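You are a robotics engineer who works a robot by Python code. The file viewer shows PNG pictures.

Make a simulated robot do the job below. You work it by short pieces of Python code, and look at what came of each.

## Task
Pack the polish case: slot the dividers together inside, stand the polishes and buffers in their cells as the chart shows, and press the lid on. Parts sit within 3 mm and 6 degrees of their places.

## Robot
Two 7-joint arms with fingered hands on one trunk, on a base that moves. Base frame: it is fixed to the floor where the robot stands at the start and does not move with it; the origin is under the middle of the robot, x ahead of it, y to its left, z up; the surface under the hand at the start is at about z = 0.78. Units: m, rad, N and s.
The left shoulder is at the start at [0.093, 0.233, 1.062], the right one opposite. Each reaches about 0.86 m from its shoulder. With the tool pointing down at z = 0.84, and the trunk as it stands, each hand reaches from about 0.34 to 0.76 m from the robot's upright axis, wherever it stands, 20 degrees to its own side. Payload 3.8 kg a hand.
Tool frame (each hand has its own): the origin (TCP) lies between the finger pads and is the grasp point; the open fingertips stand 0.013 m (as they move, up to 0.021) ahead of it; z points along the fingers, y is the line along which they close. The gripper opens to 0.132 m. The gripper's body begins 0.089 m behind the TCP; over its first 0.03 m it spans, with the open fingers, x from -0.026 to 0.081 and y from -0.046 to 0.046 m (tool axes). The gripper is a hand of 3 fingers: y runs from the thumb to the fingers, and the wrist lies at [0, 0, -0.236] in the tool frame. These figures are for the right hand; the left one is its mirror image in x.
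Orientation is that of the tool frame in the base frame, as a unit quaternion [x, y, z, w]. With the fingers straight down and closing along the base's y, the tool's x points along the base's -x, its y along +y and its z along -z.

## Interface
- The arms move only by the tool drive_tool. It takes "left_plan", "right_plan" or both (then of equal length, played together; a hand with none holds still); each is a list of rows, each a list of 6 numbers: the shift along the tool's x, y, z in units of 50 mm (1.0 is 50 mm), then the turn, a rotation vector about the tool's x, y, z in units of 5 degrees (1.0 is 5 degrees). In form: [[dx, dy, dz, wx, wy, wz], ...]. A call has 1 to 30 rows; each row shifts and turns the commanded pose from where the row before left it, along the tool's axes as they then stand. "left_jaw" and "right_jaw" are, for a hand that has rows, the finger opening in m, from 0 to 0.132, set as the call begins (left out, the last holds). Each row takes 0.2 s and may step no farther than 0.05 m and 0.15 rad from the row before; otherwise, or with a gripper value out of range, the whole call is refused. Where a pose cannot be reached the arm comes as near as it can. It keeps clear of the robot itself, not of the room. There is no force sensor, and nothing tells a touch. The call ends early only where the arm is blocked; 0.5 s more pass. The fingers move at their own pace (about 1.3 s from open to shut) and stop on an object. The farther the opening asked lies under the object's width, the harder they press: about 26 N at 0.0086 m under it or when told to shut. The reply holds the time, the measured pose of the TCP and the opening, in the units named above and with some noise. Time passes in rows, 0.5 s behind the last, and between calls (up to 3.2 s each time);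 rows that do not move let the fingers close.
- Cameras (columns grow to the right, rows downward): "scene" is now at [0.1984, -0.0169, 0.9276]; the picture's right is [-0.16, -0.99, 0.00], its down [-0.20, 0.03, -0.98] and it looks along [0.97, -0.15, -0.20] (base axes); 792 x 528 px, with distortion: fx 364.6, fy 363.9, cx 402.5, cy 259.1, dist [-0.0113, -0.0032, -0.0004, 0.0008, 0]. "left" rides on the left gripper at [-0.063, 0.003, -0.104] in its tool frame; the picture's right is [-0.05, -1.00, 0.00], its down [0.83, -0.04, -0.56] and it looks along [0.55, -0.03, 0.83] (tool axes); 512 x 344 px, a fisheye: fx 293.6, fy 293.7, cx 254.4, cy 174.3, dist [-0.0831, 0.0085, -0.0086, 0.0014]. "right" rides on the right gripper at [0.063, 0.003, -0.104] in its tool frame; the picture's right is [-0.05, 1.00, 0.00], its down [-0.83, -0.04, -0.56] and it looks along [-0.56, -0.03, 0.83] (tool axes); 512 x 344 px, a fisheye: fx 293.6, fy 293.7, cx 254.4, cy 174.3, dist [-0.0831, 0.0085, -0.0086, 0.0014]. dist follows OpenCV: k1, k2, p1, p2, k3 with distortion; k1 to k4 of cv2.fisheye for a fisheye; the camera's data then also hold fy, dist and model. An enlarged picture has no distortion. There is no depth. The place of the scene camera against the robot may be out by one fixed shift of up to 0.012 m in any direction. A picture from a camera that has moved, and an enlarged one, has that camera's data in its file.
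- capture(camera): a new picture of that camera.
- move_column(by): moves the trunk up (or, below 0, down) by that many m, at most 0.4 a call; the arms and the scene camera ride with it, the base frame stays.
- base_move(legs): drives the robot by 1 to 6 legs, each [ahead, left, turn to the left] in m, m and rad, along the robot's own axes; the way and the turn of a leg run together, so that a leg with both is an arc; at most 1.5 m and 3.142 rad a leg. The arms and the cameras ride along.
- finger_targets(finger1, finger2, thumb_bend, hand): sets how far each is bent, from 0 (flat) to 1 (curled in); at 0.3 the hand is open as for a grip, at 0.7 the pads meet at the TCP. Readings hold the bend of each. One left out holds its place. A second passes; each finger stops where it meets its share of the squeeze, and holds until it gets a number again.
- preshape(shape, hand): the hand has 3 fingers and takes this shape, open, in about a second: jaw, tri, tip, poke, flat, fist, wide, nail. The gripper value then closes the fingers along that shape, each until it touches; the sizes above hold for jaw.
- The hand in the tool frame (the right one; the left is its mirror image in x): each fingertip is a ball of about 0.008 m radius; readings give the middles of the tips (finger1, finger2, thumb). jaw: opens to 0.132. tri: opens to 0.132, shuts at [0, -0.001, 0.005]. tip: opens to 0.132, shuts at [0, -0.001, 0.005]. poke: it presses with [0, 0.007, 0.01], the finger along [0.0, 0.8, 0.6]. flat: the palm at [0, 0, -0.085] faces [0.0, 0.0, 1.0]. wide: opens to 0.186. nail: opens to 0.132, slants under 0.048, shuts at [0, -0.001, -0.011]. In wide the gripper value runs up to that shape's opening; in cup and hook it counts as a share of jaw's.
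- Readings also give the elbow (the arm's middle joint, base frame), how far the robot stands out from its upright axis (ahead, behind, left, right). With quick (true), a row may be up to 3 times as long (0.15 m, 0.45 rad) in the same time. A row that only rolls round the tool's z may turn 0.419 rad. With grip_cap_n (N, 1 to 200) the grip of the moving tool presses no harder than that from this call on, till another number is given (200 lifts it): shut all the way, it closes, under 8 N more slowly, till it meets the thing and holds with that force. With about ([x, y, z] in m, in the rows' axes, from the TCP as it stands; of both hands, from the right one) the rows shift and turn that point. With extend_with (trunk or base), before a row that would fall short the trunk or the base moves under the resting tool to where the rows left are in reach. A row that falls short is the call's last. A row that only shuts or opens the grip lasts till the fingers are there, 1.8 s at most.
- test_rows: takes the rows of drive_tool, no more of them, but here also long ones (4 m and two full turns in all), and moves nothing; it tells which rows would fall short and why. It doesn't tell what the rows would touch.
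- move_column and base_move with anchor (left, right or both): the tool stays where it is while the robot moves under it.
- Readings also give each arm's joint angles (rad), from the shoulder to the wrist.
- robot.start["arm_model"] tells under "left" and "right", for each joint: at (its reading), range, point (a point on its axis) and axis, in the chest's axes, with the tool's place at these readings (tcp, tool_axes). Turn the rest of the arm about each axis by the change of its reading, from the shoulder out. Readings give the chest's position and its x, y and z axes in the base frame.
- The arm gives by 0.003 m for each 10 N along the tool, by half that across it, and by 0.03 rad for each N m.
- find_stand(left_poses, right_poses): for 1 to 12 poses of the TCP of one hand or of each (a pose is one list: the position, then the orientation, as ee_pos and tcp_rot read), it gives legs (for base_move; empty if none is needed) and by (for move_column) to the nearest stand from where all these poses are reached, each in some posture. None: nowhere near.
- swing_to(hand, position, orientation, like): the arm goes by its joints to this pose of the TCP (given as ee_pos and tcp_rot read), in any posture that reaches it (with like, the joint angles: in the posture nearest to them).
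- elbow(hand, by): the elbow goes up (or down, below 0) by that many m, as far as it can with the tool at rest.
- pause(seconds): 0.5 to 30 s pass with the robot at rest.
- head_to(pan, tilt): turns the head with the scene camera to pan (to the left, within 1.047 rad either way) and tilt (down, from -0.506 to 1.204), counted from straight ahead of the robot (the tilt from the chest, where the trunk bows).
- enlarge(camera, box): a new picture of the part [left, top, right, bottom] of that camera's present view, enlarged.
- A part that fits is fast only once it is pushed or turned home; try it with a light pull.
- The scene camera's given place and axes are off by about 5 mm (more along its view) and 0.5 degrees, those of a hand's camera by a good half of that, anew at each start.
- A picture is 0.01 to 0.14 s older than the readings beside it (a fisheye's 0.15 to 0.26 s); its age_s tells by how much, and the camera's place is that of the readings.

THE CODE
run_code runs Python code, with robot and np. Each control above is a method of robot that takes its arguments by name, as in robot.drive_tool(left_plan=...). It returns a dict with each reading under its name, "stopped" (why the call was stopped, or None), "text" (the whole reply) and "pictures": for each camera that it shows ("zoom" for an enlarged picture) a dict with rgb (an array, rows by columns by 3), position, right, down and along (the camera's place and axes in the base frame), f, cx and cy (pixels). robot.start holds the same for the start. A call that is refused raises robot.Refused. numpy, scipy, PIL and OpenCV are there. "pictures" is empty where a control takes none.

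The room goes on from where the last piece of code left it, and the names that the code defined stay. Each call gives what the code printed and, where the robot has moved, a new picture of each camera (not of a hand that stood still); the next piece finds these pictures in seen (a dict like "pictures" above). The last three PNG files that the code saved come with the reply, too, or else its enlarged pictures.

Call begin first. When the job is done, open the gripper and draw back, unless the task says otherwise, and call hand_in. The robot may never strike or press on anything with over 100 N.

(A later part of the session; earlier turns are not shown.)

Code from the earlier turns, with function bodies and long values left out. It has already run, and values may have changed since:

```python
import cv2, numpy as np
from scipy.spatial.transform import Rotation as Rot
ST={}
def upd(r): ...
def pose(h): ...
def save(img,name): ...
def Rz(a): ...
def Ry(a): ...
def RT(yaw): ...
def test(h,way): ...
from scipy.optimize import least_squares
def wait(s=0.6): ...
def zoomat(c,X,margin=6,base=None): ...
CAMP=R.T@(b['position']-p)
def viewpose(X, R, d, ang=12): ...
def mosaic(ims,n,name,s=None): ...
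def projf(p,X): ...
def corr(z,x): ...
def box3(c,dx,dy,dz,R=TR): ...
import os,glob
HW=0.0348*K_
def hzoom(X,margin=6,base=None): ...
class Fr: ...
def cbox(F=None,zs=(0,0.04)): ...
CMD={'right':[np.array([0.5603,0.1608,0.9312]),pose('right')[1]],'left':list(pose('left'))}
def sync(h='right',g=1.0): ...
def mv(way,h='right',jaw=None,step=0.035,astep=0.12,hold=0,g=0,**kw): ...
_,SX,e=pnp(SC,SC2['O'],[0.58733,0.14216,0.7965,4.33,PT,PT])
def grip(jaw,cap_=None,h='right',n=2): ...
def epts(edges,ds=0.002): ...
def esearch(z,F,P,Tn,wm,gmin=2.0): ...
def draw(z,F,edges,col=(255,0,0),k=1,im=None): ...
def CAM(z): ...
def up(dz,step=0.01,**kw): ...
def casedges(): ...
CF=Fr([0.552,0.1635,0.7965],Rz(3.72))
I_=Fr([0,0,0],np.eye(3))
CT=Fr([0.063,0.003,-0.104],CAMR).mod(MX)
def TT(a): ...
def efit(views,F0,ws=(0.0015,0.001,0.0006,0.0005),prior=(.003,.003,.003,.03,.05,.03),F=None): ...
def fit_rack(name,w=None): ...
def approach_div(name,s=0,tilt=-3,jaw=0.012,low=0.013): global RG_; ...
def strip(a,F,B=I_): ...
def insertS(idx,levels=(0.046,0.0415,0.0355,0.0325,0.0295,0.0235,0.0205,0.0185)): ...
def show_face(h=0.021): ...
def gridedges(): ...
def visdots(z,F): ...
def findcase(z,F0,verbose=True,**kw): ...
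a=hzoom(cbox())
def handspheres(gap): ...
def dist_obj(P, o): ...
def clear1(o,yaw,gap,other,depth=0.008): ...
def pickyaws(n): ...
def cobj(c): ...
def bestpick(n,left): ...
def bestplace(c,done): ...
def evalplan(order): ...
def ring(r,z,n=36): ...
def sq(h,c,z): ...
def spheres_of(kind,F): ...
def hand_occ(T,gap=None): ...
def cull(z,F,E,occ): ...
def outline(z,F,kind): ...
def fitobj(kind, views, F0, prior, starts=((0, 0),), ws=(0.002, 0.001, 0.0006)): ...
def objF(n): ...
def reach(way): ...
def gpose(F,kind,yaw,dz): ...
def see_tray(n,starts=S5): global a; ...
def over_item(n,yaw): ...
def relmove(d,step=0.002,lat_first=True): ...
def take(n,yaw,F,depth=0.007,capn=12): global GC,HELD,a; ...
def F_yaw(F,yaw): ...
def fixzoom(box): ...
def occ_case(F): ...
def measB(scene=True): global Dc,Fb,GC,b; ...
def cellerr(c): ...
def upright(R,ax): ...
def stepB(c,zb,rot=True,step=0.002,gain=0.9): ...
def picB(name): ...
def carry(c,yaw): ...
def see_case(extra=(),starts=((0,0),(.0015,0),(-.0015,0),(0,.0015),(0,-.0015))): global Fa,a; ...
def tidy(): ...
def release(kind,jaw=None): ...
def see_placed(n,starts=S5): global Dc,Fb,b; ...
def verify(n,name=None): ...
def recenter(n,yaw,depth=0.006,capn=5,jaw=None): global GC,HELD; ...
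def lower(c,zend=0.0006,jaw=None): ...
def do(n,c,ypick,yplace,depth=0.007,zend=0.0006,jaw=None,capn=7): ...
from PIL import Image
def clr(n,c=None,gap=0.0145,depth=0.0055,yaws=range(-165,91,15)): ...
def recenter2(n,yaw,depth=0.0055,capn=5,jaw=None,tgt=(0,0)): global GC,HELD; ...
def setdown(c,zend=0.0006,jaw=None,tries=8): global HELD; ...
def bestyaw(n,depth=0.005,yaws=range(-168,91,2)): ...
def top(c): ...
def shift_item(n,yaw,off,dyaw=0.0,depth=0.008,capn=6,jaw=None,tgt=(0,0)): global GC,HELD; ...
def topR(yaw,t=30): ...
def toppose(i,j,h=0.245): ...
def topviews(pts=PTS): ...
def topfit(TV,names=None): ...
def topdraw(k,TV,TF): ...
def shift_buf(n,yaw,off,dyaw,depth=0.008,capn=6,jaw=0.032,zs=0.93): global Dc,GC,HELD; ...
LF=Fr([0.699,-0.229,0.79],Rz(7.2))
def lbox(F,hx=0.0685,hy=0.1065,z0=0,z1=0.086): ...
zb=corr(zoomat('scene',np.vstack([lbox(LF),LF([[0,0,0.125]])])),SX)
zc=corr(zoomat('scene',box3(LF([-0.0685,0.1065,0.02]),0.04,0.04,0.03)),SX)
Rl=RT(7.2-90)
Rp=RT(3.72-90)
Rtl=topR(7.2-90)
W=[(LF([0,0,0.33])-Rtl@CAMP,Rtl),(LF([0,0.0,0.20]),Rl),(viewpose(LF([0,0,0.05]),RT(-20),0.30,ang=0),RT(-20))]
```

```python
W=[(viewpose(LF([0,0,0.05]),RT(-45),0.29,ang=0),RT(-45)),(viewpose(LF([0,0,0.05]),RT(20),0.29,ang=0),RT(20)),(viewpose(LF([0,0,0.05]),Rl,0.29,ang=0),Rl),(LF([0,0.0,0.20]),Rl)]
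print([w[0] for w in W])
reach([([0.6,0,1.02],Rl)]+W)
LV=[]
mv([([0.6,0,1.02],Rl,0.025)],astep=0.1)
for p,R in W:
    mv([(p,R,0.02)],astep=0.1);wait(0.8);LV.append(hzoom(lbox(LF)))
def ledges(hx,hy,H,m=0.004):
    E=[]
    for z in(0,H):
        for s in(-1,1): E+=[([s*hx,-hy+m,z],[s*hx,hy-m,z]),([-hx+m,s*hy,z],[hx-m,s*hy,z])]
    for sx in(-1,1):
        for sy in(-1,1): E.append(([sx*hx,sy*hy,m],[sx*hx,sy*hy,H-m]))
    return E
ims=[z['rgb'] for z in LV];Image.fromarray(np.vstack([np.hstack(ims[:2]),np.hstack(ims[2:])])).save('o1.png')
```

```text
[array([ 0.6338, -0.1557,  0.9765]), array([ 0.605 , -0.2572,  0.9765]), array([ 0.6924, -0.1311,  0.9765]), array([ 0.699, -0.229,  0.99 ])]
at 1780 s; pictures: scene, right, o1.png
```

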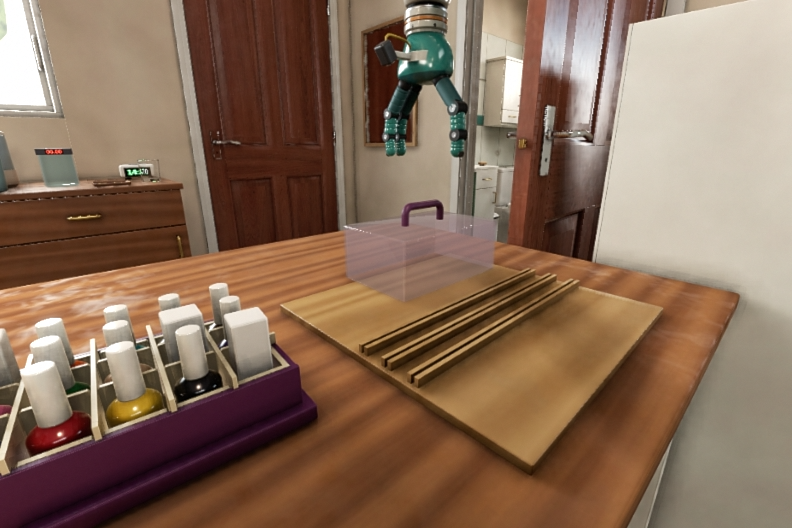

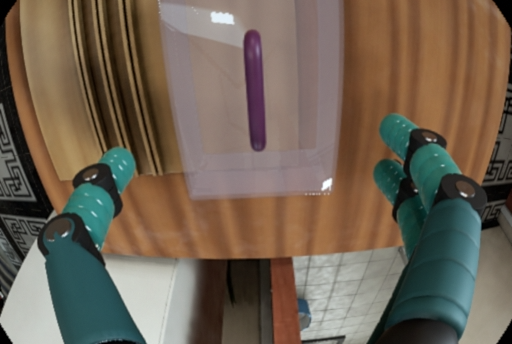

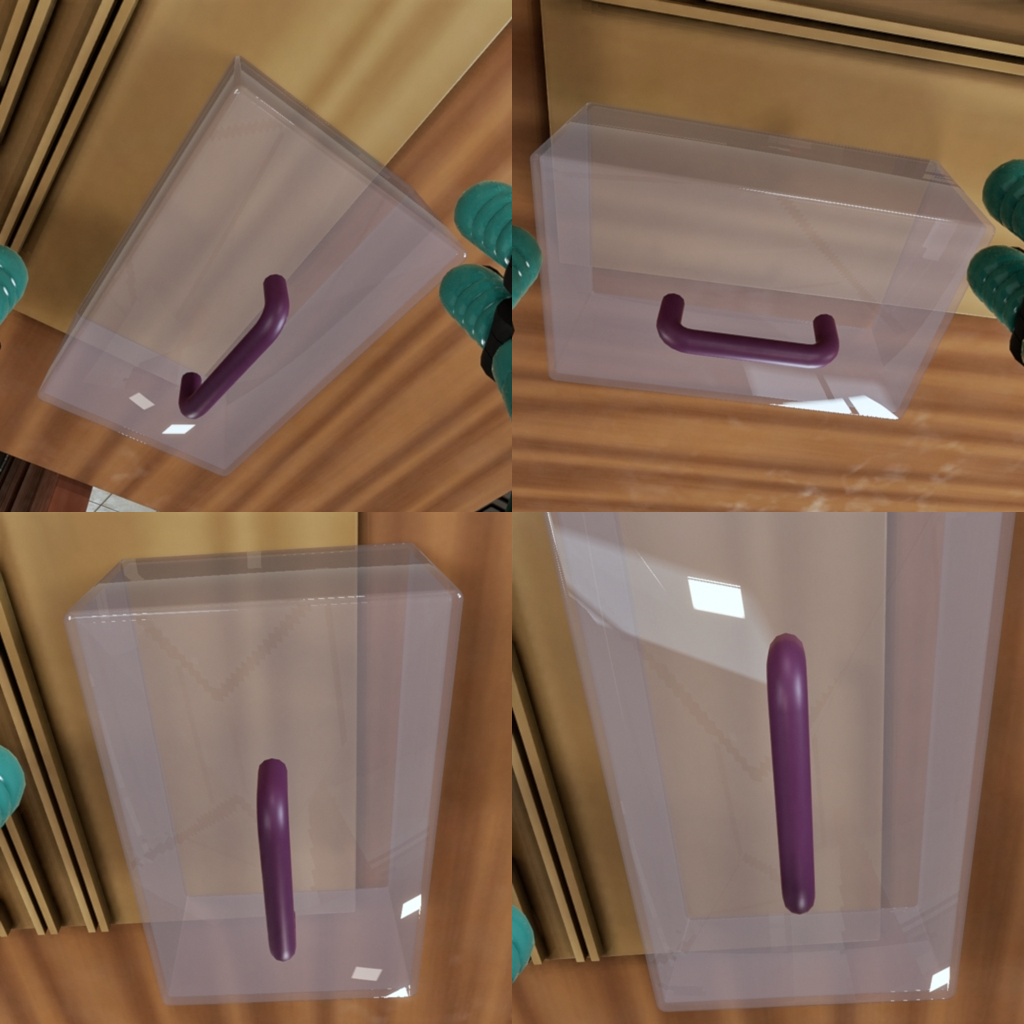

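```python
def lid_sil(z,F,d,m=0.005):
    hx,hy,H=d[:3];o=F.inv(z['position']);E=[]
    vis={('x',s):s*o[0]>hx for s in(-1,1)};vis.update({('y',s):s*o[1]>hy for s in(-1,1)});vis[('z',1)]=o[2]>H;vis[('z',0)]=o[2]<0
    for k in(0,1):
        for s in(-1,1):
            if vis[('z',k)]!=vis[('x',s)]: E.append(([s*hx,-hy+m,k*H],[s*hx,hy-m,k*H]))
            if vis[('z',k)]!=vis[('y',s)]: E.append(([-hx+m,s*hy,k*H],[hx-m,s*hy,k*H]))
    for sx in(-1,1):
        for sy in(-1,1):
            if vis[('x',sx)]!=vis[('y',sy)]: E.append(([sx*hx,sy*hy,m],[sx*hx,sy*hy,H-m]))
    return E
def lid_in(z,F,d,m=0.008):
    hx,hy,H,t=d;o=F.inv(z['position']);E=[];hx-=t;hy-=t
    for s in(-1,1):
        if s*o[0]<hx-0.02: E.append(([s*hx,-hy+m,0],[s*hx,hy-m,0]))
        if s*o[1]<hy-0.02: E.append(([-hx+m,s*hy,0],[hx-m,s*hy,0]))
    return E
d=np.array([0.0685,0.1065,0.086,0.003]);F0=LF;x=np.r_[np.zeros(6),d,np.zeros(3*len(LV))]
def geo(P,inner,d0,d1):
    if inner: return P*[(d1[0]-d1[3])/(d0[0]-d0[3]),(d1[1]-d1[3])/(d0[1]-d0[3]),1]
    return P*d1[:3]/d0[:3]
for w in(0.004,0.002,0.0012,0.0008,0.0008):
    F=F0.mod(x[:6]);d0=x[6:10].copy();M=[]
    for k,z in enumerate(LV):
        Fk=Fr(F.t+x[10+3*k:13+3*k],F.R)
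        for inner,E in((0,lid_sil(z,Fk,d0)),(1,lid_in(z,Fk,d0))):
            if inner and w>0.003: continue
            P,Tn=epts(E,0.003);M.append((k,inner,esearch(z,Fk,P,Tn,w,gmin=0.8)))
    def rawL(x):
        F=F0.mod(x[:6]);return [((projf(LV[k],F(geo(P,inner,d0,x[6:10]))+x[10+3*k:13+3*k])-q)*n).sum(1)*sc for k,inner,(P,q,n,sc) in M]
    def f(x):
        r=np.concatenate(rawL(x))/(w/4);return np.r_[np.sign(r)*np.sqrt(np.log1p(r*r)),x[:6]/[.005,.005,.001,.005,.005,.03],(x[6:10]-d)/.003,x[10:]/0.0007]
    x=least_squares(f,x,x_scale=0.001).x
    print(w,F0.mod(x[:6]),(x[6:10]*1000).round(2),(x[10:]*1000).round(1),[round(float(np.mean(np.abs(r)<0.0003)),2) for r in rawL(x)])
LD=x[6:10].copy();LF1=F0.mod(x[:6])
ims=[]
for k,z in enumerate(LV):
    Fk=Fr(LF1.t+x[10+3*k:13+3*k],LF1.R);im=z['rgb'].copy()
    for col,E in(((255,0,0),lid_sil(z,Fk,LD)),((0,255,0),lid_in(z,Fk,LD))):
        for u in projf(z,Fk(epts(E,0.008)[0])): cv2.circle(im,(int(round(u[0])),int(round(u[1]))),1,col,-1)
    ims.append(im)
Image.fromarray(np.vstack([np.hstack(ims[:2]),np.hstack(ims[2:])])).save('o1.png')
```

```text
0.004 t=[ 700.34 -228.78  789.38] rpy=[0.08 0.06 7.41] [ 68.39 106.18  87.16   3.  ] [-0.5 -0.3 -0.4 -0.1 -0.6 -0.2  0.5 -0.2 -0.2  0.1  1.   0.6] [0.74, 0.69, 0.64, 0.93]
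0.002 t=[ 700.23 -228.52  788.66] rpy=[0.08 0.03 7.45] [ 68.16 105.84  88.7    1.28] [-0.7 -0.2 -0.7 -0.1 -1.1 -0.5  0.7 -0.  -0.2  0.2  1.4  0.8] [0.76, 0.18, 0.6, 0.25, 0.73, 0.85, 0.96, 0.88]
0.0012 t=[ 700.29 -228.61  788.73] rpy=[0.04 0.02 7.46] [ 68.26 105.94  88.37   1.36] [-0.7 -0.2 -0.6 -0.  -1.1 -0.6  0.6  0.  -0.1  0.2  1.3  0.7] [0.81, 0.26, 0.65, 0.47, 0.72, 0.88, 0.99, 0.87]
0.0008 t=[ 700.46 -228.78  789.1 ] rpy=[ 0.01 -0.    7.46] [ 68.51 106.22  87.34   1.71] [-0.7 -0.3 -0.5  0.2 -0.9 -0.6  0.5  0.1  0.   0.   1.1  0.6] [0.84, 0.2, 0.74, 0.58, 0.75, 0.88, 0.99, 0.88]
0.0008 t=[ 700.52 -228.83  789.24] rpy=[ 0.01 -0.01  7.45] [ 68.59 106.32  86.97   1.82] [-0.6 -0.3 -0.4  0.2 -0.8 -0.6  0.4  0.1  0.  -0.   1.1  0.6] [0.84, 0.33, 0.77, 0.64, 0.85, 0.91, 0.99, 0.91]
at 1780 s; pictures: o1.png
```

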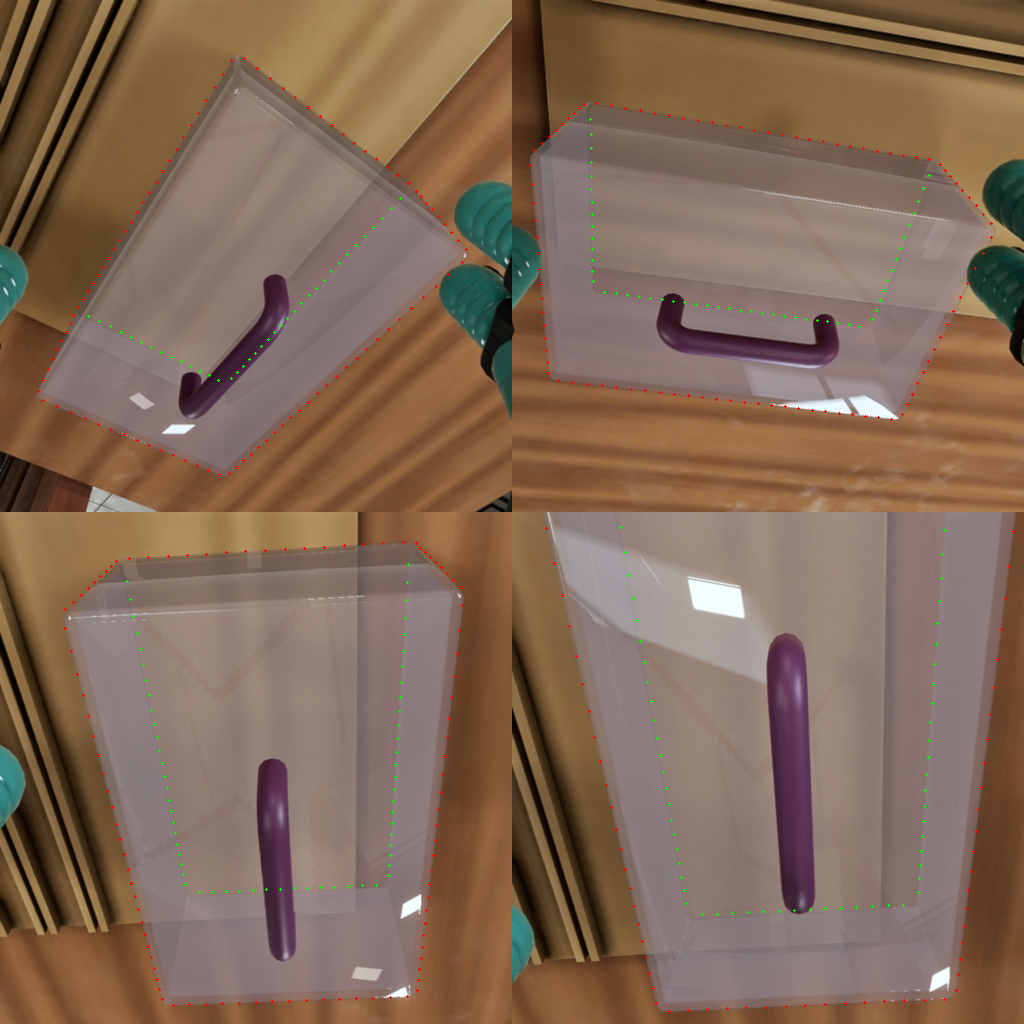

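```python
def fitlid(views,F0,prior,ws=(0.002,0.0012,0.0008),inner=True):
    F=F0;prior=np.array(prior)
    for w in ws:
        M=[];VV=[]
        for z,B,occ in views:
            E=lid_sil(z,B*F,LD)+(lid_in(z,B*F,LD) if inner and z.get('inner',True) else [])
            E=cull(z,B*F,E,occ) if occ else E;P,Tn=epts(E,0.003);M.append((z,B,esearch(z,B*F,P,Tn,w,gmin=0.8)));VV.append(E)
        def raw_(x):
            Fx=F0.mod(x);return np.concatenate([((projf(z,(B*Fx)(P))-q)*n).sum(1)*sc for z,B,(P,q,n,sc) in M if len(P)])
        def f(x):
            r=raw_(x)/(w/4);return np.r_[np.sign(r)*np.sqrt(np.log1p(r*r)),x/prior]
        s=least_squares(f,np.r_[F0.inv(F.t),Rot.from_matrix(F0.R.T@F.R).as_rotvec()],x_scale=0.001,max_nfev=30);F=F0.mod(s.x)
    r=raw_(s.x);F.inl=np.mean(np.abs(r)<0.0003);F.N=len(r);F.E=VV;return F
def see_lid(F0,prior=(.002,.002,.001,.002,.002,.01)):
    global a
    wait(0.7);a=fixzoom([70,0,440,300]);F=fitlid([(a,I_,[hand_occ(TT(a))])],F0,prior)
    print('lid',F,'inl %.2f N %d'%(F.inl,F.N),'| in tool',TT(a).I*F);return F
HBAR=0.1147
Rl=RT(7.45-90)
mv([(LF1([0,0,HBAR+0.035]),Rl,0.012)],jaw=0.04);F=see_lid(LF1)
for dz in(0.012,0.0025):
    cm=CMD['right'];dR=(F.R@RT(-90))@TT(a).R.T
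    mv([(cm[0]+(F([0,0,HBAR+dz])-TT(a).t),dR@cm[1],0.004)]);F=see_lid(LF1)
b=corr(zoomat('scene',box3(LF1([0,0,HBAR]),0.05,0.06,0.04)),SX)
mosaic([draw(a,F,F.E[0]),b['rgb']],2,'o1.png')
```

```text
lid t=[ 700.88 -229.21  787.81] rpy=[-0.14  0.08  7.47] inl 0.74 N 419 | in tool t=[ -0.2   -4.34 150.59] rpy=[179.86  -0.05  90.24]
lid t=[ 700.34 -229.52  789.15] rpy=[-0.31 -0.14  7.42] inl 0.76 N 367 | in tool t=[ -1.06   2.78 125.23] rpy=[179.94   0.17  90.25]
lid t=[ 700.34 -229.62  788.93] rpy=[-0.12 -0.12  7.45] inl 0.77 N 389 | in tool t=[  0.99  -1.19 116.23] rpy=[-179.98    0.16   89.73]
at 1787 s; pictures: scene, right, o1.png
```

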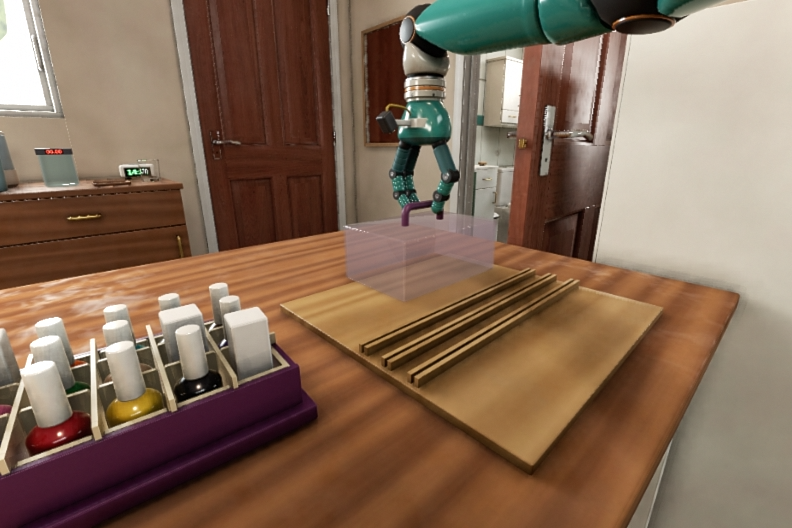

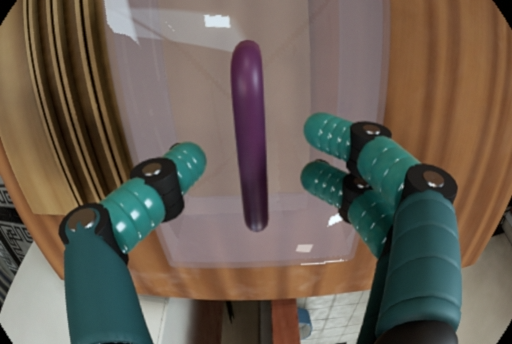

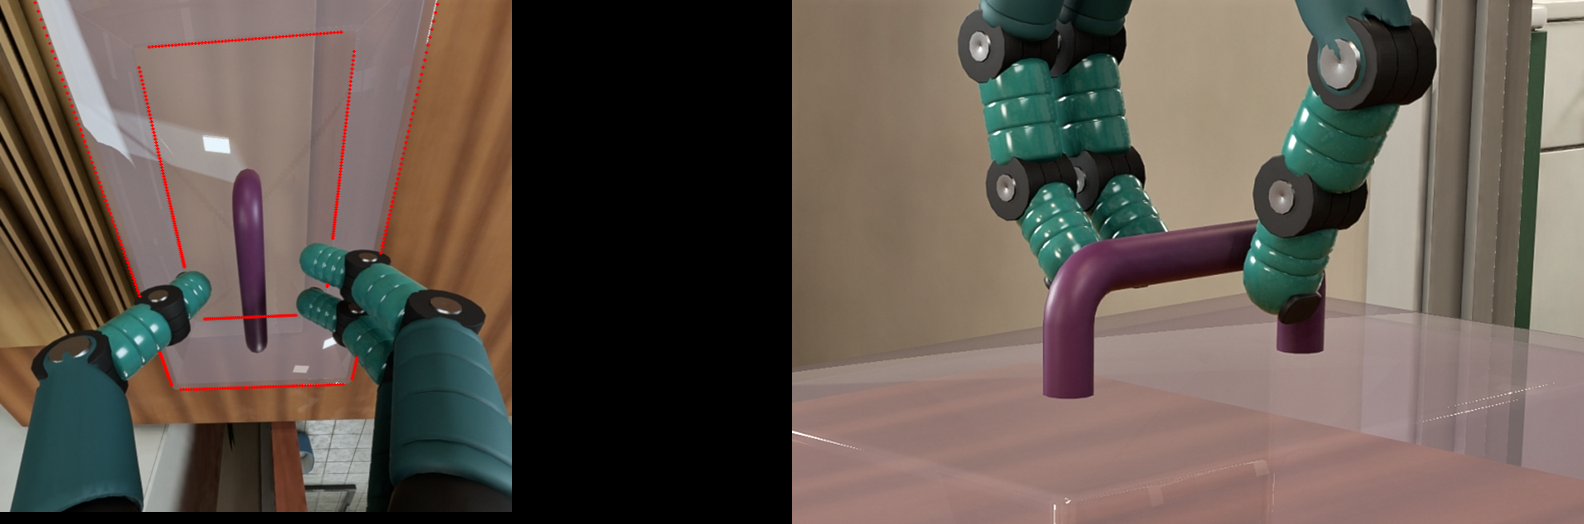

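```python
GL=CAM(a).I*F
grip(0.0,20,n=5);up(0.008,0.002);up(0.03,0.006)
def held_lid(prior=(.003,.003,.002,.02,.02,.02)):
    global a,GL
    wait(0.7);a=fixzoom([70,0,440,300]);a['inner']=True
    F=fitlid([(a,CAM(a),[hand_occ(TT(a))])],GL,prior,ws=(0.004,0.002,0.0012,0.0008))
    print('held',CT*F,'slip',GL.I*F,'inl %.2f N %d'%(F.inl,F.N),'| world',CAM(a)*F);GL=F;return F
F=held_lid();print(ST['right_finger_gap'])
b=corr(zoomat('scene',np.vstack([lbox(CAM(a)*GL),(CAM(a)*GL)([[0,0,0.14]])])),SX)
mosaic([draw(a,CAM(a)*F,F.E[0]),draw(b,CAM(a)*F,lid_sil(b,CAM(a)*F,LD))],2,'o1.png')
```

```text
gap 0.0077 [[0.0116, 0.0115, 0.0057], [-0.0123, 0.0114, 0.005], [-0.0003, -0.0121, 0.0041]]
held t=[  0.98  -1.22 115.19] rpy=[179.96  -0.25  89.72] slip t=[-0.02 -0.01  1.04] rpy=[-0.06  0.41  0.01] inl 0.66 N 385 | world t=[ 700.85 -229.74  830.25] rpy=[-0.16  0.29  7.52]
0.0077
at 1793 s; pictures: scene, right, o1.png
```

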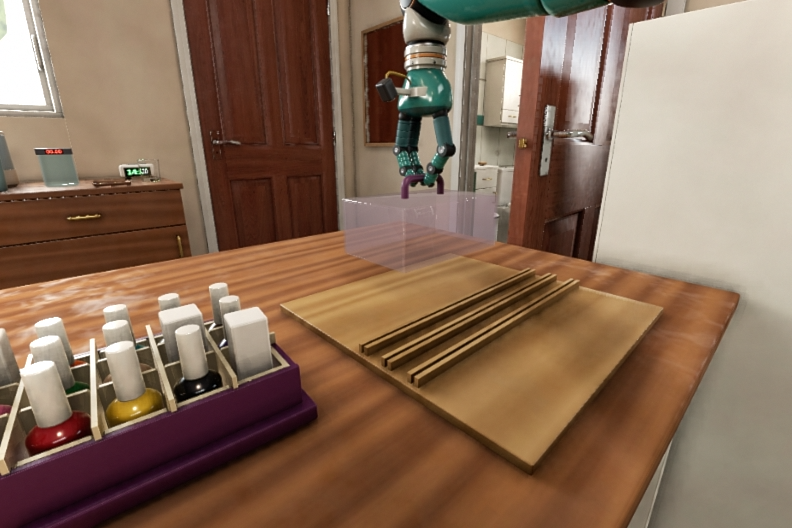

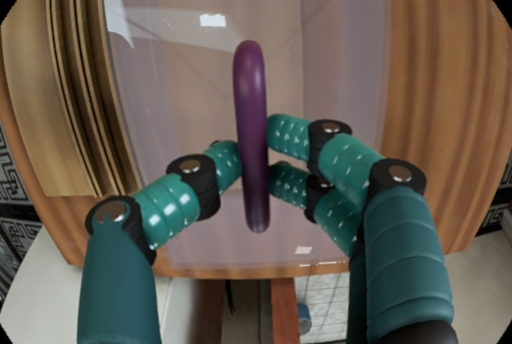

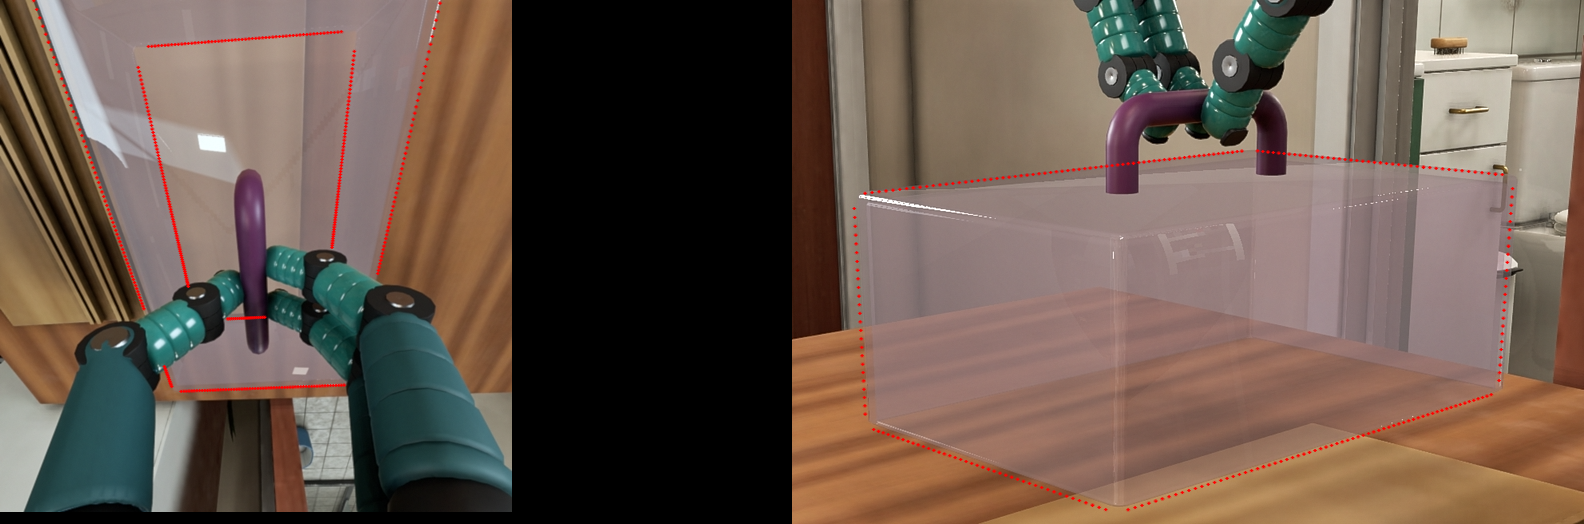

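```python
g=CT*GL
def lidpose(zb,Fc=None):
    T=(Fc or CF)*Fr([0,0,zb],np.eye(3))*(CT*GL).I;return T.t,T.R
cm=CMD['right'];p,R=lidpose(0.115)
upd(robot.head_to(pan=-0.12,tilt=0.35))
reach([([cm[0][0],cm[0][1],p[2]],cm[1]),(p,R),lidpose(-0.01)])
mv([([cm[0][0],cm[0][1],p[2]],cm[1],0.012),(p,R,0.015)],astep=0.05);wait(0.8)
F=held_lid()
b=corr(zoomat('scene',np.vstack([cbox(zs=(-0.02,0.05)),lbox(CAM(a)*GL)])),SX)
mosaic([draw(a,CAM(a)*F,F.E[0]),draw(b,CAM(a)*F,lid_sil(b,CAM(a)*F,LD))],2,'o1.png')
```

```text
held t=[  1.4   -1.83 115.36] rpy=[179.49  -1.4   89.55] slip t=[-0.61  0.42 -0.18] rpy=[-0.47  1.15  0.17] inl 0.70 N 377 | world t=[554.98 163.47 909.62] rpy=[-0.51  1.22  3.88]
at 1804 s; pictures: scene, right, o1.png
```

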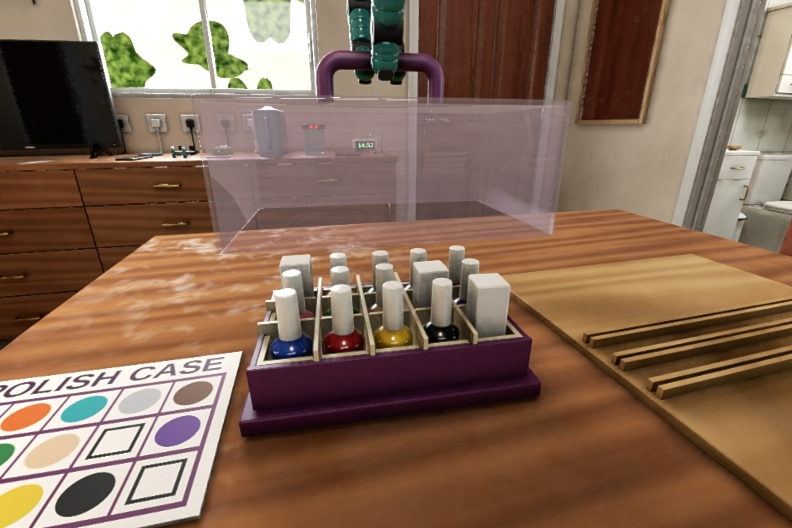

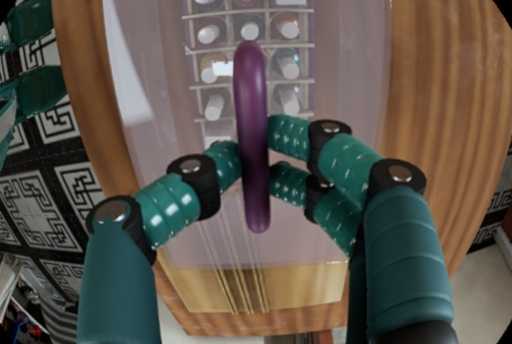

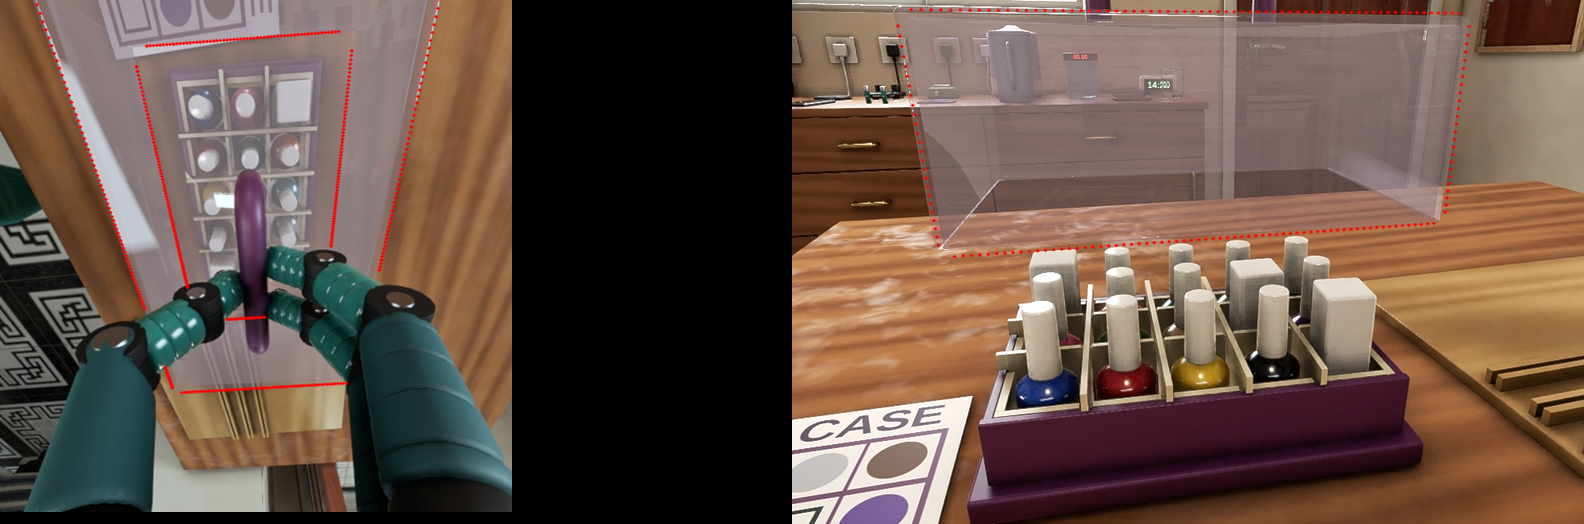

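```python
def handle_occ(F):
    P=[[0,y,HBAR] for y in np.linspace(-.04,.04,14)]+[[0,s*.04,z] for s in(-1,1) for z in np.linspace(.087,HBAR,6)]
    return F(P),np.full(len(P),0.0068)
def case_hand(a,Fl,F0=None):
    occ=[hand_occ(TT(a)),handle_occ(Fl)]+occ_case(CF)
    V=[(a,I_,cull(a,CF,casedges()*2+gridedges(),occ))]
    cs=[efit(V,CF.mod(np.array([dx,dy,0,0,0,0])),ws=(0.002,0.001,0.0006),prior=(.002,.002,.0015,.001,.001,.003)) for dx,dy in((0,0),(.0015,0),(-.0015,0),(0,.0015),(0,-.0015))]
    F=max(cs,key=lambda x:x.inl*x.N);F.V=V;return F
a=fixzoom([130,0,380,200]);Fa=case_hand(a,CAM(a)*GL);print('case by hand',Fa,Fa.inl,Fa.N);print('lid in case',Fa.I*CAM(a)*GL)
b=corr(zoomat('scene',cbox(zs=(-0.02,0.075))),SX)
occ=occ_case(CF);V=[(b,I_,cull(b,CF,[e for e in casedges()]*2+gridedges(),occ))]
cs=[efit(V,CF.mod(np.array([0,dy,dz,0,0,0])),ws=(0.002,0.001,0.0006),prior=(.001,.003,.003,.004,.004,.004)) for dy in(-.002,0,.002) for dz in(-.002,0,.002)]
Fb=max(cs,key=lambda x:x.inl*x.N);print('case by scene',Fb,Fb.inl,Fb.N)
Eo=[([-.0645,-.1021,HW],[-.0645,.1021,HW])]+[([-.0645,s*.1021,0],[-.0645,s*.1021,HW]) for s in(-1,1)]
mosaic([draw(a,Fa,Fa.V[0][2]),draw(b,Fb,V[0][2]+Eo)],2,'o1.png')
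```

```text
case by hand t=[552.81 162.44 796.09] rpy=[-0.08 -0.05  3.62] 0.7577160493827161 648
lid in case t=[  2.33   0.72 113.53] rpy=[-0.43  1.26  0.26]
case by scene t=[552.72 164.41 796.92] rpy=[ 0.09 -0.04  3.73] 0.8316151202749141 582
at 1804 s; pictures: o1.png
```

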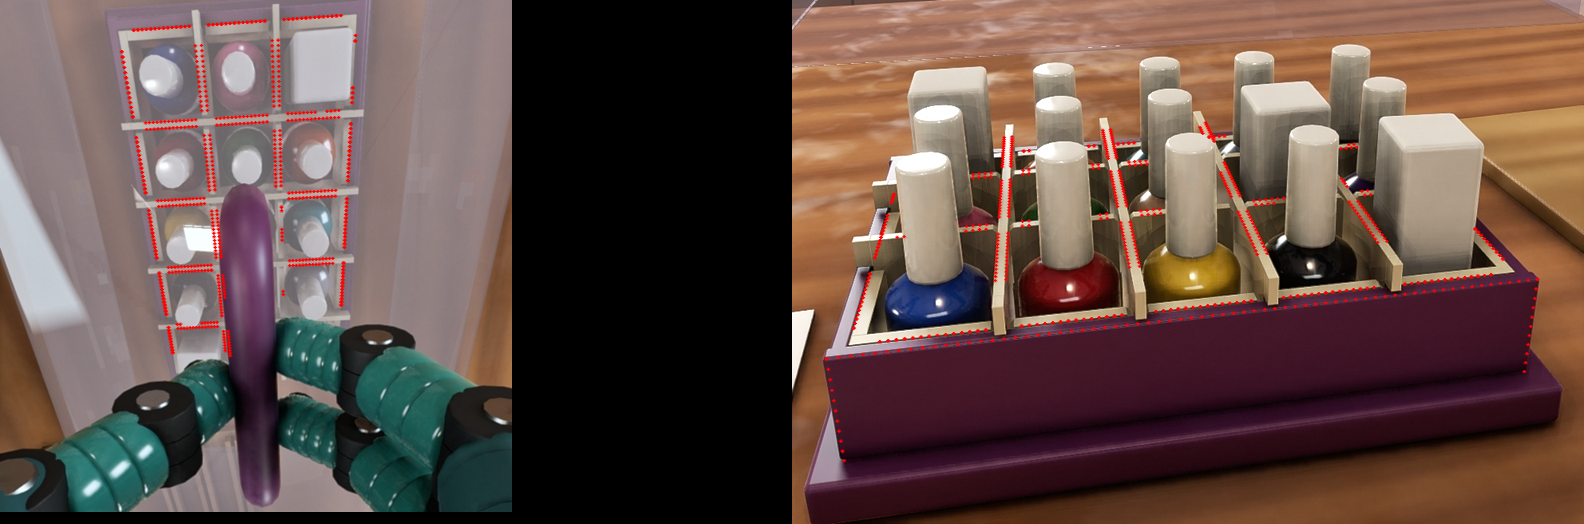

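```python
FbL=Fb
def measL(pic=None):
    global a,b,Fa,Fb,DL,GL
    wait(0.8);a1=fixzoom([130,0,380,200]);Fa1=case_hand(a1,CAM(a1)*GL);C=Fa1.I*CAM(a1)
    a=fixzoom([70,0,440,300]);Fa=Fr(*(lambda T:(T.t,T.R))(Fa1))
    # both enlargements come from the same hand pose: tie them by the tool, not by the noisy reading
    Fa=(CAM(a)*CT.I)*(CAM(a1)*CT.I).I*Fa1 if False else Fa1
    D0=Fa.I*CAM(a)*GL
    b=corr(zoomat('scene',np.vstack([cbox(zs=(-0.02,0.05)),lbox(CF*D0)])),SX);b['inner']=False
    V=[(b,I_,cull(b,FbL,casedges()*2+gridedges(),occ_case(FbL)))]
    Fb=efit(V,FbL,ws=(0.0015,0.001,0.0006),prior=(.0003,.001,.001,.001,.001,.001))
    DL=fitlid([(a,Fa,[hand_occ(TT(a)),handle_occ(Fa*D0)]),(b,Fb,None)],D0,(.002,.002,.002,.015,.015,.01),ws=(0.002,0.0012,0.0008))
    sl=D0.I*DL;GL=CAM(a).I*Fa*DL
    print('lid in case',DL,'inl %.2f'%DL.inl,'| slip',sl,'| case',Fa1,'%.2f'%Fa1.inl,'scene',((Fb.t-FbL.t)*1000).round(1),'%.2f'%Fb.inl)
    if pic: mosaic([draw(a,Fa*DL,DL.E[0]),draw(b,Fb*DL,DL.E[1])],2,pic)
    return DL
measL('o1.png')
```

```text
lid in case t=[  2.74   0.54 114.06] rpy=[0.13 0.2  0.22] inl 0.66 | slip t=[ 0.46 -0.21  0.52] rpy=[ 0.56 -1.05 -0.04] | case t=[552.74 162.52 796.07] rpy=[-0.09 -0.03  3.64] 0.76 scene [0.  0.1 0. ] 0.80
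at 1805 s; pictures: scene, o1.png
```

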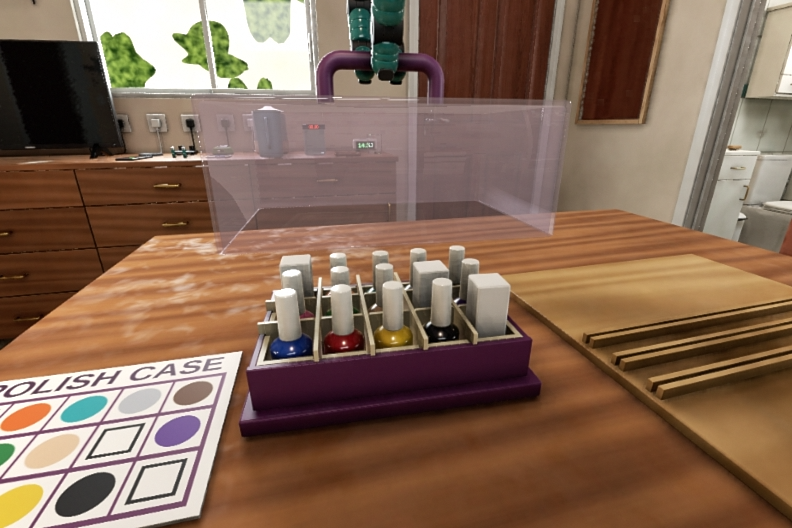

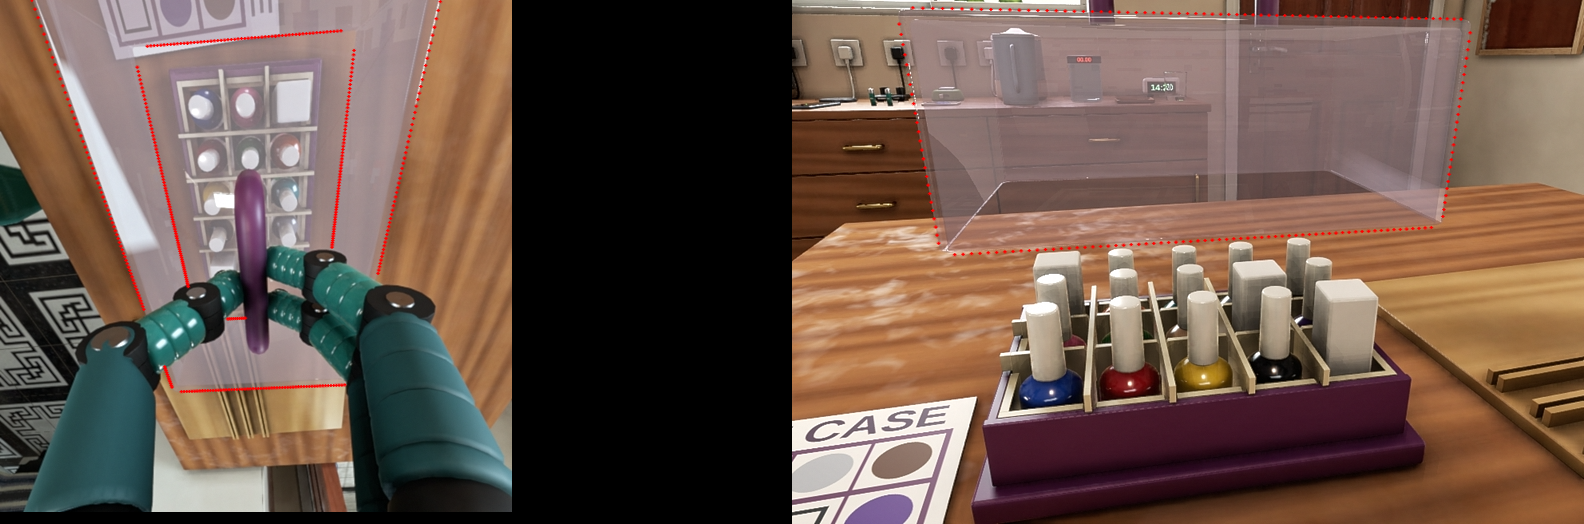

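```python
def stepL(zb,step=0.003,gain=0.9,rot=True):
    rv=Rot.from_matrix(DL.R).as_rotvec();R1=Rot.from_rotvec(rv*np.where(np.abs(rv)>[0.003,0.005,0.002],0.15,1)).as_matrix() if rot else DL.R
    Tg=Fr(np.r_[DL.t[:2]*(1-gain),zb],R1);M=(Fa*Tg)*(Fa*DL).I;p=TT(a).t;cm=CMD['right'];d=M(p)-p
    way=[(cm[0]+d,M.R@cm[1],step)]
    if d[2]<-0.005: way=[(cm[0]+d*[1,1,0]+[0,0,-0.001],M.R@cm[1],0.002)]+way
    mv(way)
for zb in(0.090,0.068,0.051):
    stepL(zb,0.004);measL('o1.png')
    if np.abs(DL.t[:2]).max()>0.004 or DL.inl<0.45: raise RuntimeError('check')
```

```text
lid in case t=[ 0.81  0.57 89.95] rpy=[0.02 0.57 0.22] inl 0.55 | slip t=[ 0.91 -0.24 -0.72] rpy=[-0.19  0.36  0.02] | case t=[552.94 163.06 795.65] rpy=[-0.07 -0.03  3.68] 0.75 scene [-0.1  0.   0. ] 0.75
lid in case t=[-1.91 -0.78 67.43] rpy=[-0.21  0.91 -0.63] inl 0.56 | slip t=[-0.22  0.01 -0.5 ] rpy=[-0.03  0.76 -0.36] | case t=[551.44 163.18 795.56] rpy=[-0.06 -0.07  3.71] 0.72 scene [-0.1  0.   0. ] 0.81
lid in case t=[ 0.91 -0.49 51.01] rpy=[ 0.05  0.37 -0.11] inl 0.53 | slip t=[-0.04 -0.36  0.25] rpy=[-0.15  0.11  0.01] | case t=[552.2  162.86 796.49] rpy=[-0.07 -0.06  3.64] 0.66 scene [-0.   0.1  0.1] 0.78
at 1813 s; pictures: scene, right, o1.png
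```

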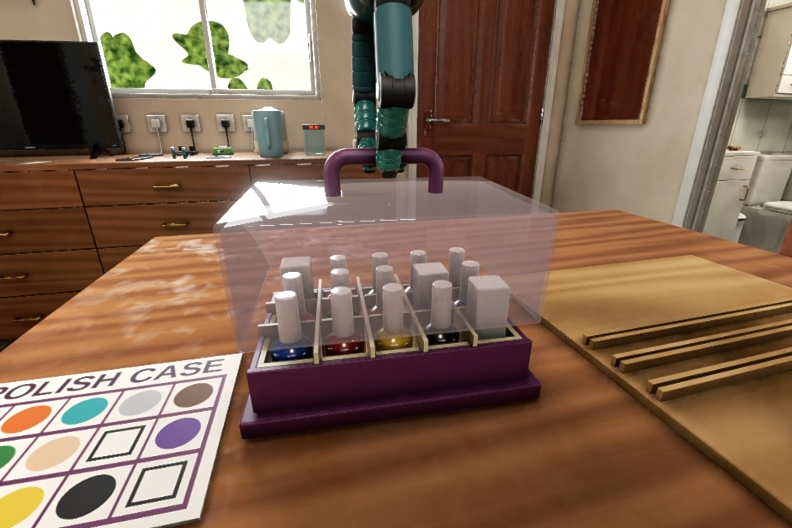

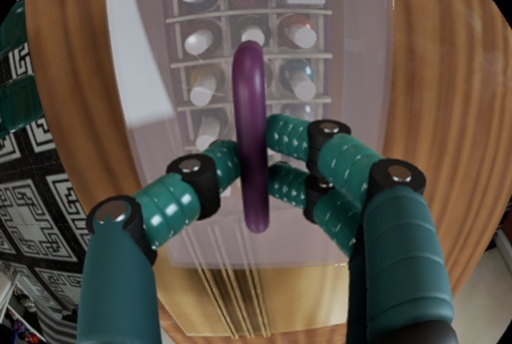

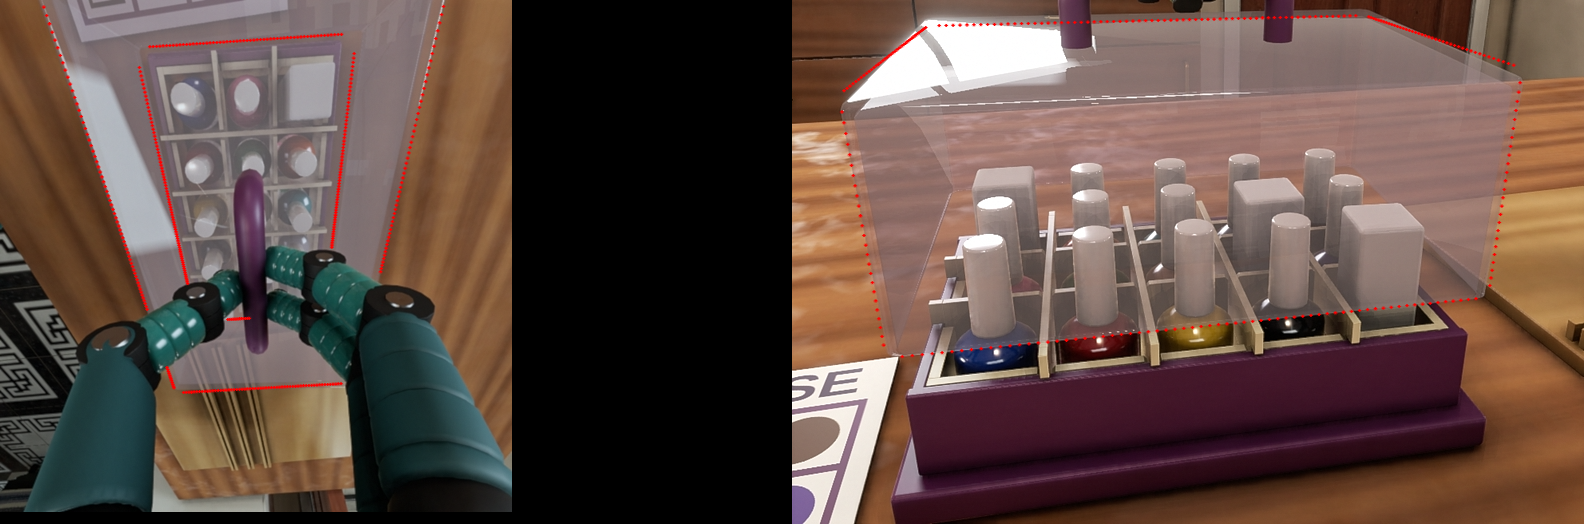

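```python
def zc(X,r=0.022):
    z=corr(zoomat('scene',box3(Fb(X),0.001,r,r*0.66)),SX);im=z['rgb'].copy()
    for u in projf(z,(Fb*DL)(epts(ledges(*LD[:3],m=0.0),0.004)[0])): 
        if 0<u[0]<2000 and 0<u[1]<2000: cv2.circle(im,(int(round(u[0])),int(round(u[1]))),1,(255,0,0),-1)
    return cv2.resize(im,(528,350))
P=[DL([sx*LD[0],sy*LD[1],z]) for sx,z in((1,LD[2]),(-1,LD[2]),(-1,0)) for sy in(1,-1)]
ims=[zc(p) for p in P]
Image.fromarray(np.vstack([np.hstack(ims[0:2]),np.hstack(ims[2:4]),np.hstack(ims[4:6])])).save('o1.png');print(CT*GL)
```

```text
t=[  0.6   -0.71 115.83] rpy=[179.67  -1.59  89.92]
at 1813 s; pictures: o1.png
```

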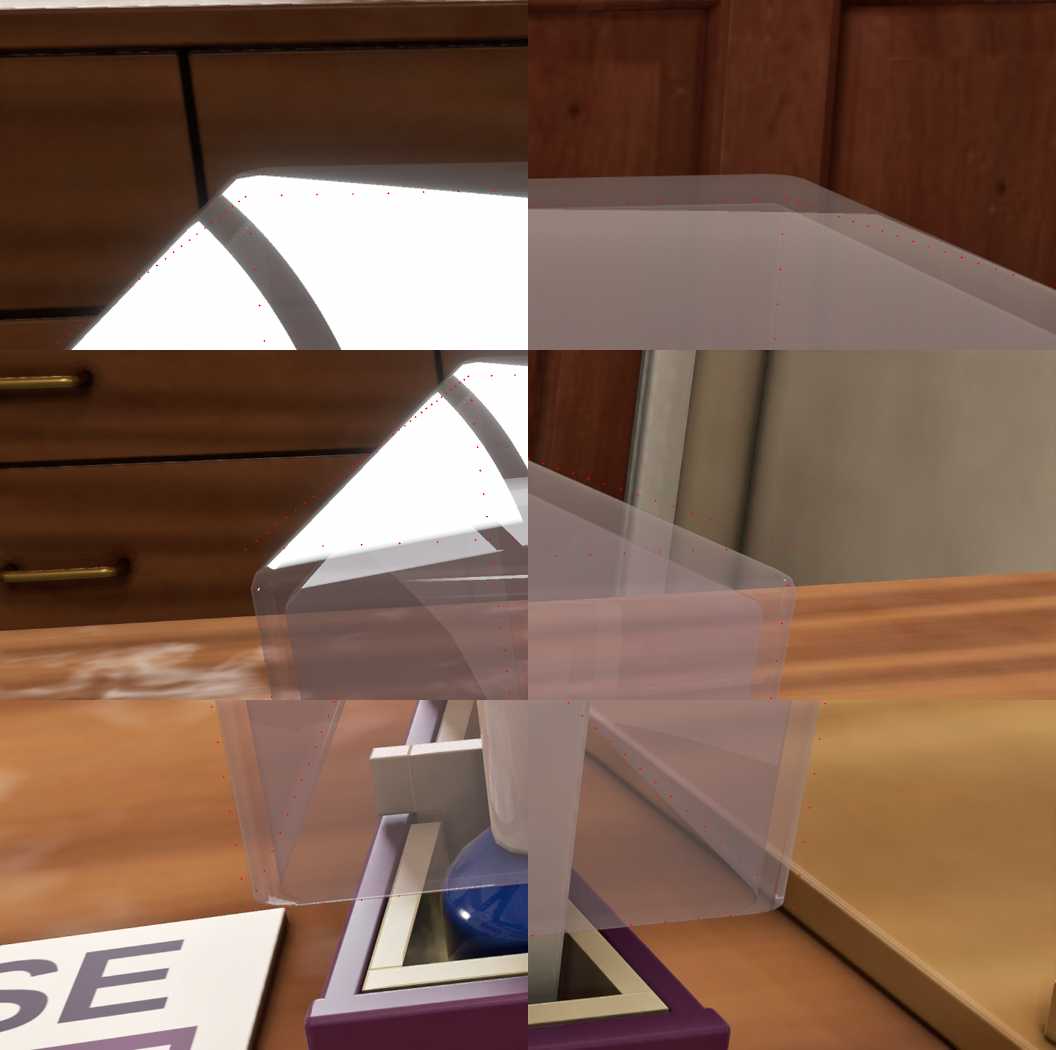

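```python
def lid_sil2(z,F,d,r=0.0018,m=0.004,rb=0.001):
    hx,hy,H=d[:3];o=F.inv(z['position']);E=[];c0=np.array([0,0,H/2])
    for A,B in lid_sil(z,F,d,m):
        A=np.array(A,float);B=np.array(B,float);u=(B-A)/np.linalg.norm(B-A);s=np.sign((A+B)/2-c0)*(np.abs(u)<0.5)
        rr=rb if (A[2]==0 and B[2]==0) else r
        c=A-rr*s;n=np.cross(u,c-o);n/=np.linalg.norm(n);n*=np.sign(n@s);E.append((c+rr*n,B-rr*s+rr*n))
    return E
def corner_zooms(Fb,D):
    out=[]
    for sx,z in((1,LD[2]),(-1,LD[2]),(-1,0)):
        for sy in(1,-1):
            out.append(corr(zoomat('scene',box3((Fb*D)([sx*LD[0],sy*(LD[1]-0.008),z]),0.001,0.03,0.02)),SX))
    return out
def fitlid2(views,F0,prior,d0,dprior,ws):
    x=np.r_[np.zeros(6),d0[:3]]
    for w in ws:
        F=F0.mod(x[:6]);dd=np.r_[x[6:9],d0[3]];M=[];VV=[]
        for z,B,occ,inner in views:
            E=lid_sil2(z,B*F,dd)+(lid_in(z,B*F,dd) if inner else [])
            E=cull(z,B*F,E,occ) if occ else E;P,Tn=epts(E,0.003 if occ else 0.0015);M.append((z,B,esearch(z,B*F,P,Tn,w,gmin=0.8)));VV.append(E)
        def raw_(x):
            Fx=F0.mod(x[:6]);return [((projf(z,(B*Fx)(P*x[6:9]/dd[:3]))-q)*n).sum(1)*sc for z,B,(P,q,n,sc) in M if len(P)]
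        def f(x):
            r=np.concatenate(raw_(x))/(w/4);return np.r_[np.sign(r)*np.sqrt(np.log1p(r*r)),x[:6]/np.array(prior),(x[6:]-d0[:3])/dprior]
        x=least_squares(f,x,x_scale=0.001,max_nfev=30).x
    F=F0.mod(x[:6]);R_=raw_(x);F.inl=np.mean(np.abs(np.concatenate(R_))<0.0003);F.per=[round(float(np.mean(np.abs(r)<0.0003)),2) for r in R_];F.E=VV;F.d=np.r_[x[6:9],d0[3]];return F
D0=DL*Fr([-LD[0],0,0],Ry(-1.7))*Fr([LD[0],0,0],np.eye(3));d0=np.array([0.0686,0.1063,0.0855,0.002])
Z=corner_zooms(Fb,D0)
D1=fitlid2([(z,Fb,None,False) for z in Z],D0,(.001,.002,.002,.015,.015,.01),d0,0.001,(0.0015,0.001,0.0006));print('scene only',D1,D1.d*1000,D1.per)
D2=fitlid2([(z,Fb,None,False) for z in Z]+[(a,Fa,[hand_occ(TT(a)),handle_occ(Fa*D0)],True)],D1,(.002,.002,.002,.015,.015,.01),D1.d,0.001,(0.001,0.0006));print('both',D2,D2.d*1000,D2.per)
print('in tool',TT(a).I*Fa*D2)
def dr(z,F,E,sz):
    im=z['rgb'].copy()
    for u in projf(z,F(epts(E,0.002)[0])):
        if 0<u[0]<2000 and 0<u[1]<2000: cv2.circle(im,(int(round(u[0])),int(round(u[1]))),2,(255,0,0),-1)
    return cv2.resize(im,sz,interpolation=cv2.INTER_AREA)
ims=[dr(z,Fb*D2,E,(528,350)) for z,E in zip(Z,D2.E)]
Image.fromarray(np.vstack([np.hstack(ims[0:2]),np.hstack(ims[2:4]),np.hstack(ims[4:6])])).save('o1.png')
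```

```text
scene only t=[ 1.2  -0.44 53.67] rpy=[ 0.11 -2.36 -0.11] [ 68.7438 105.8296  85.1677   2.    ] [0.99, 0.99, 0.97, 1.0, 1.0, 1.0]
both t=[ 0.79 -0.39 53.96] rpy=[ 0.11 -2.34 -0.08] [ 68.7955 105.7146  84.9421   2.    ] [0.99, 0.99, 0.97, 1.0, 1.0, 1.0, 0.29]
in tool t=[  0.72  -0.76 112.88] rpy=[179.73   1.12  89.88]
at 1813 s; pictures: o1.png
```

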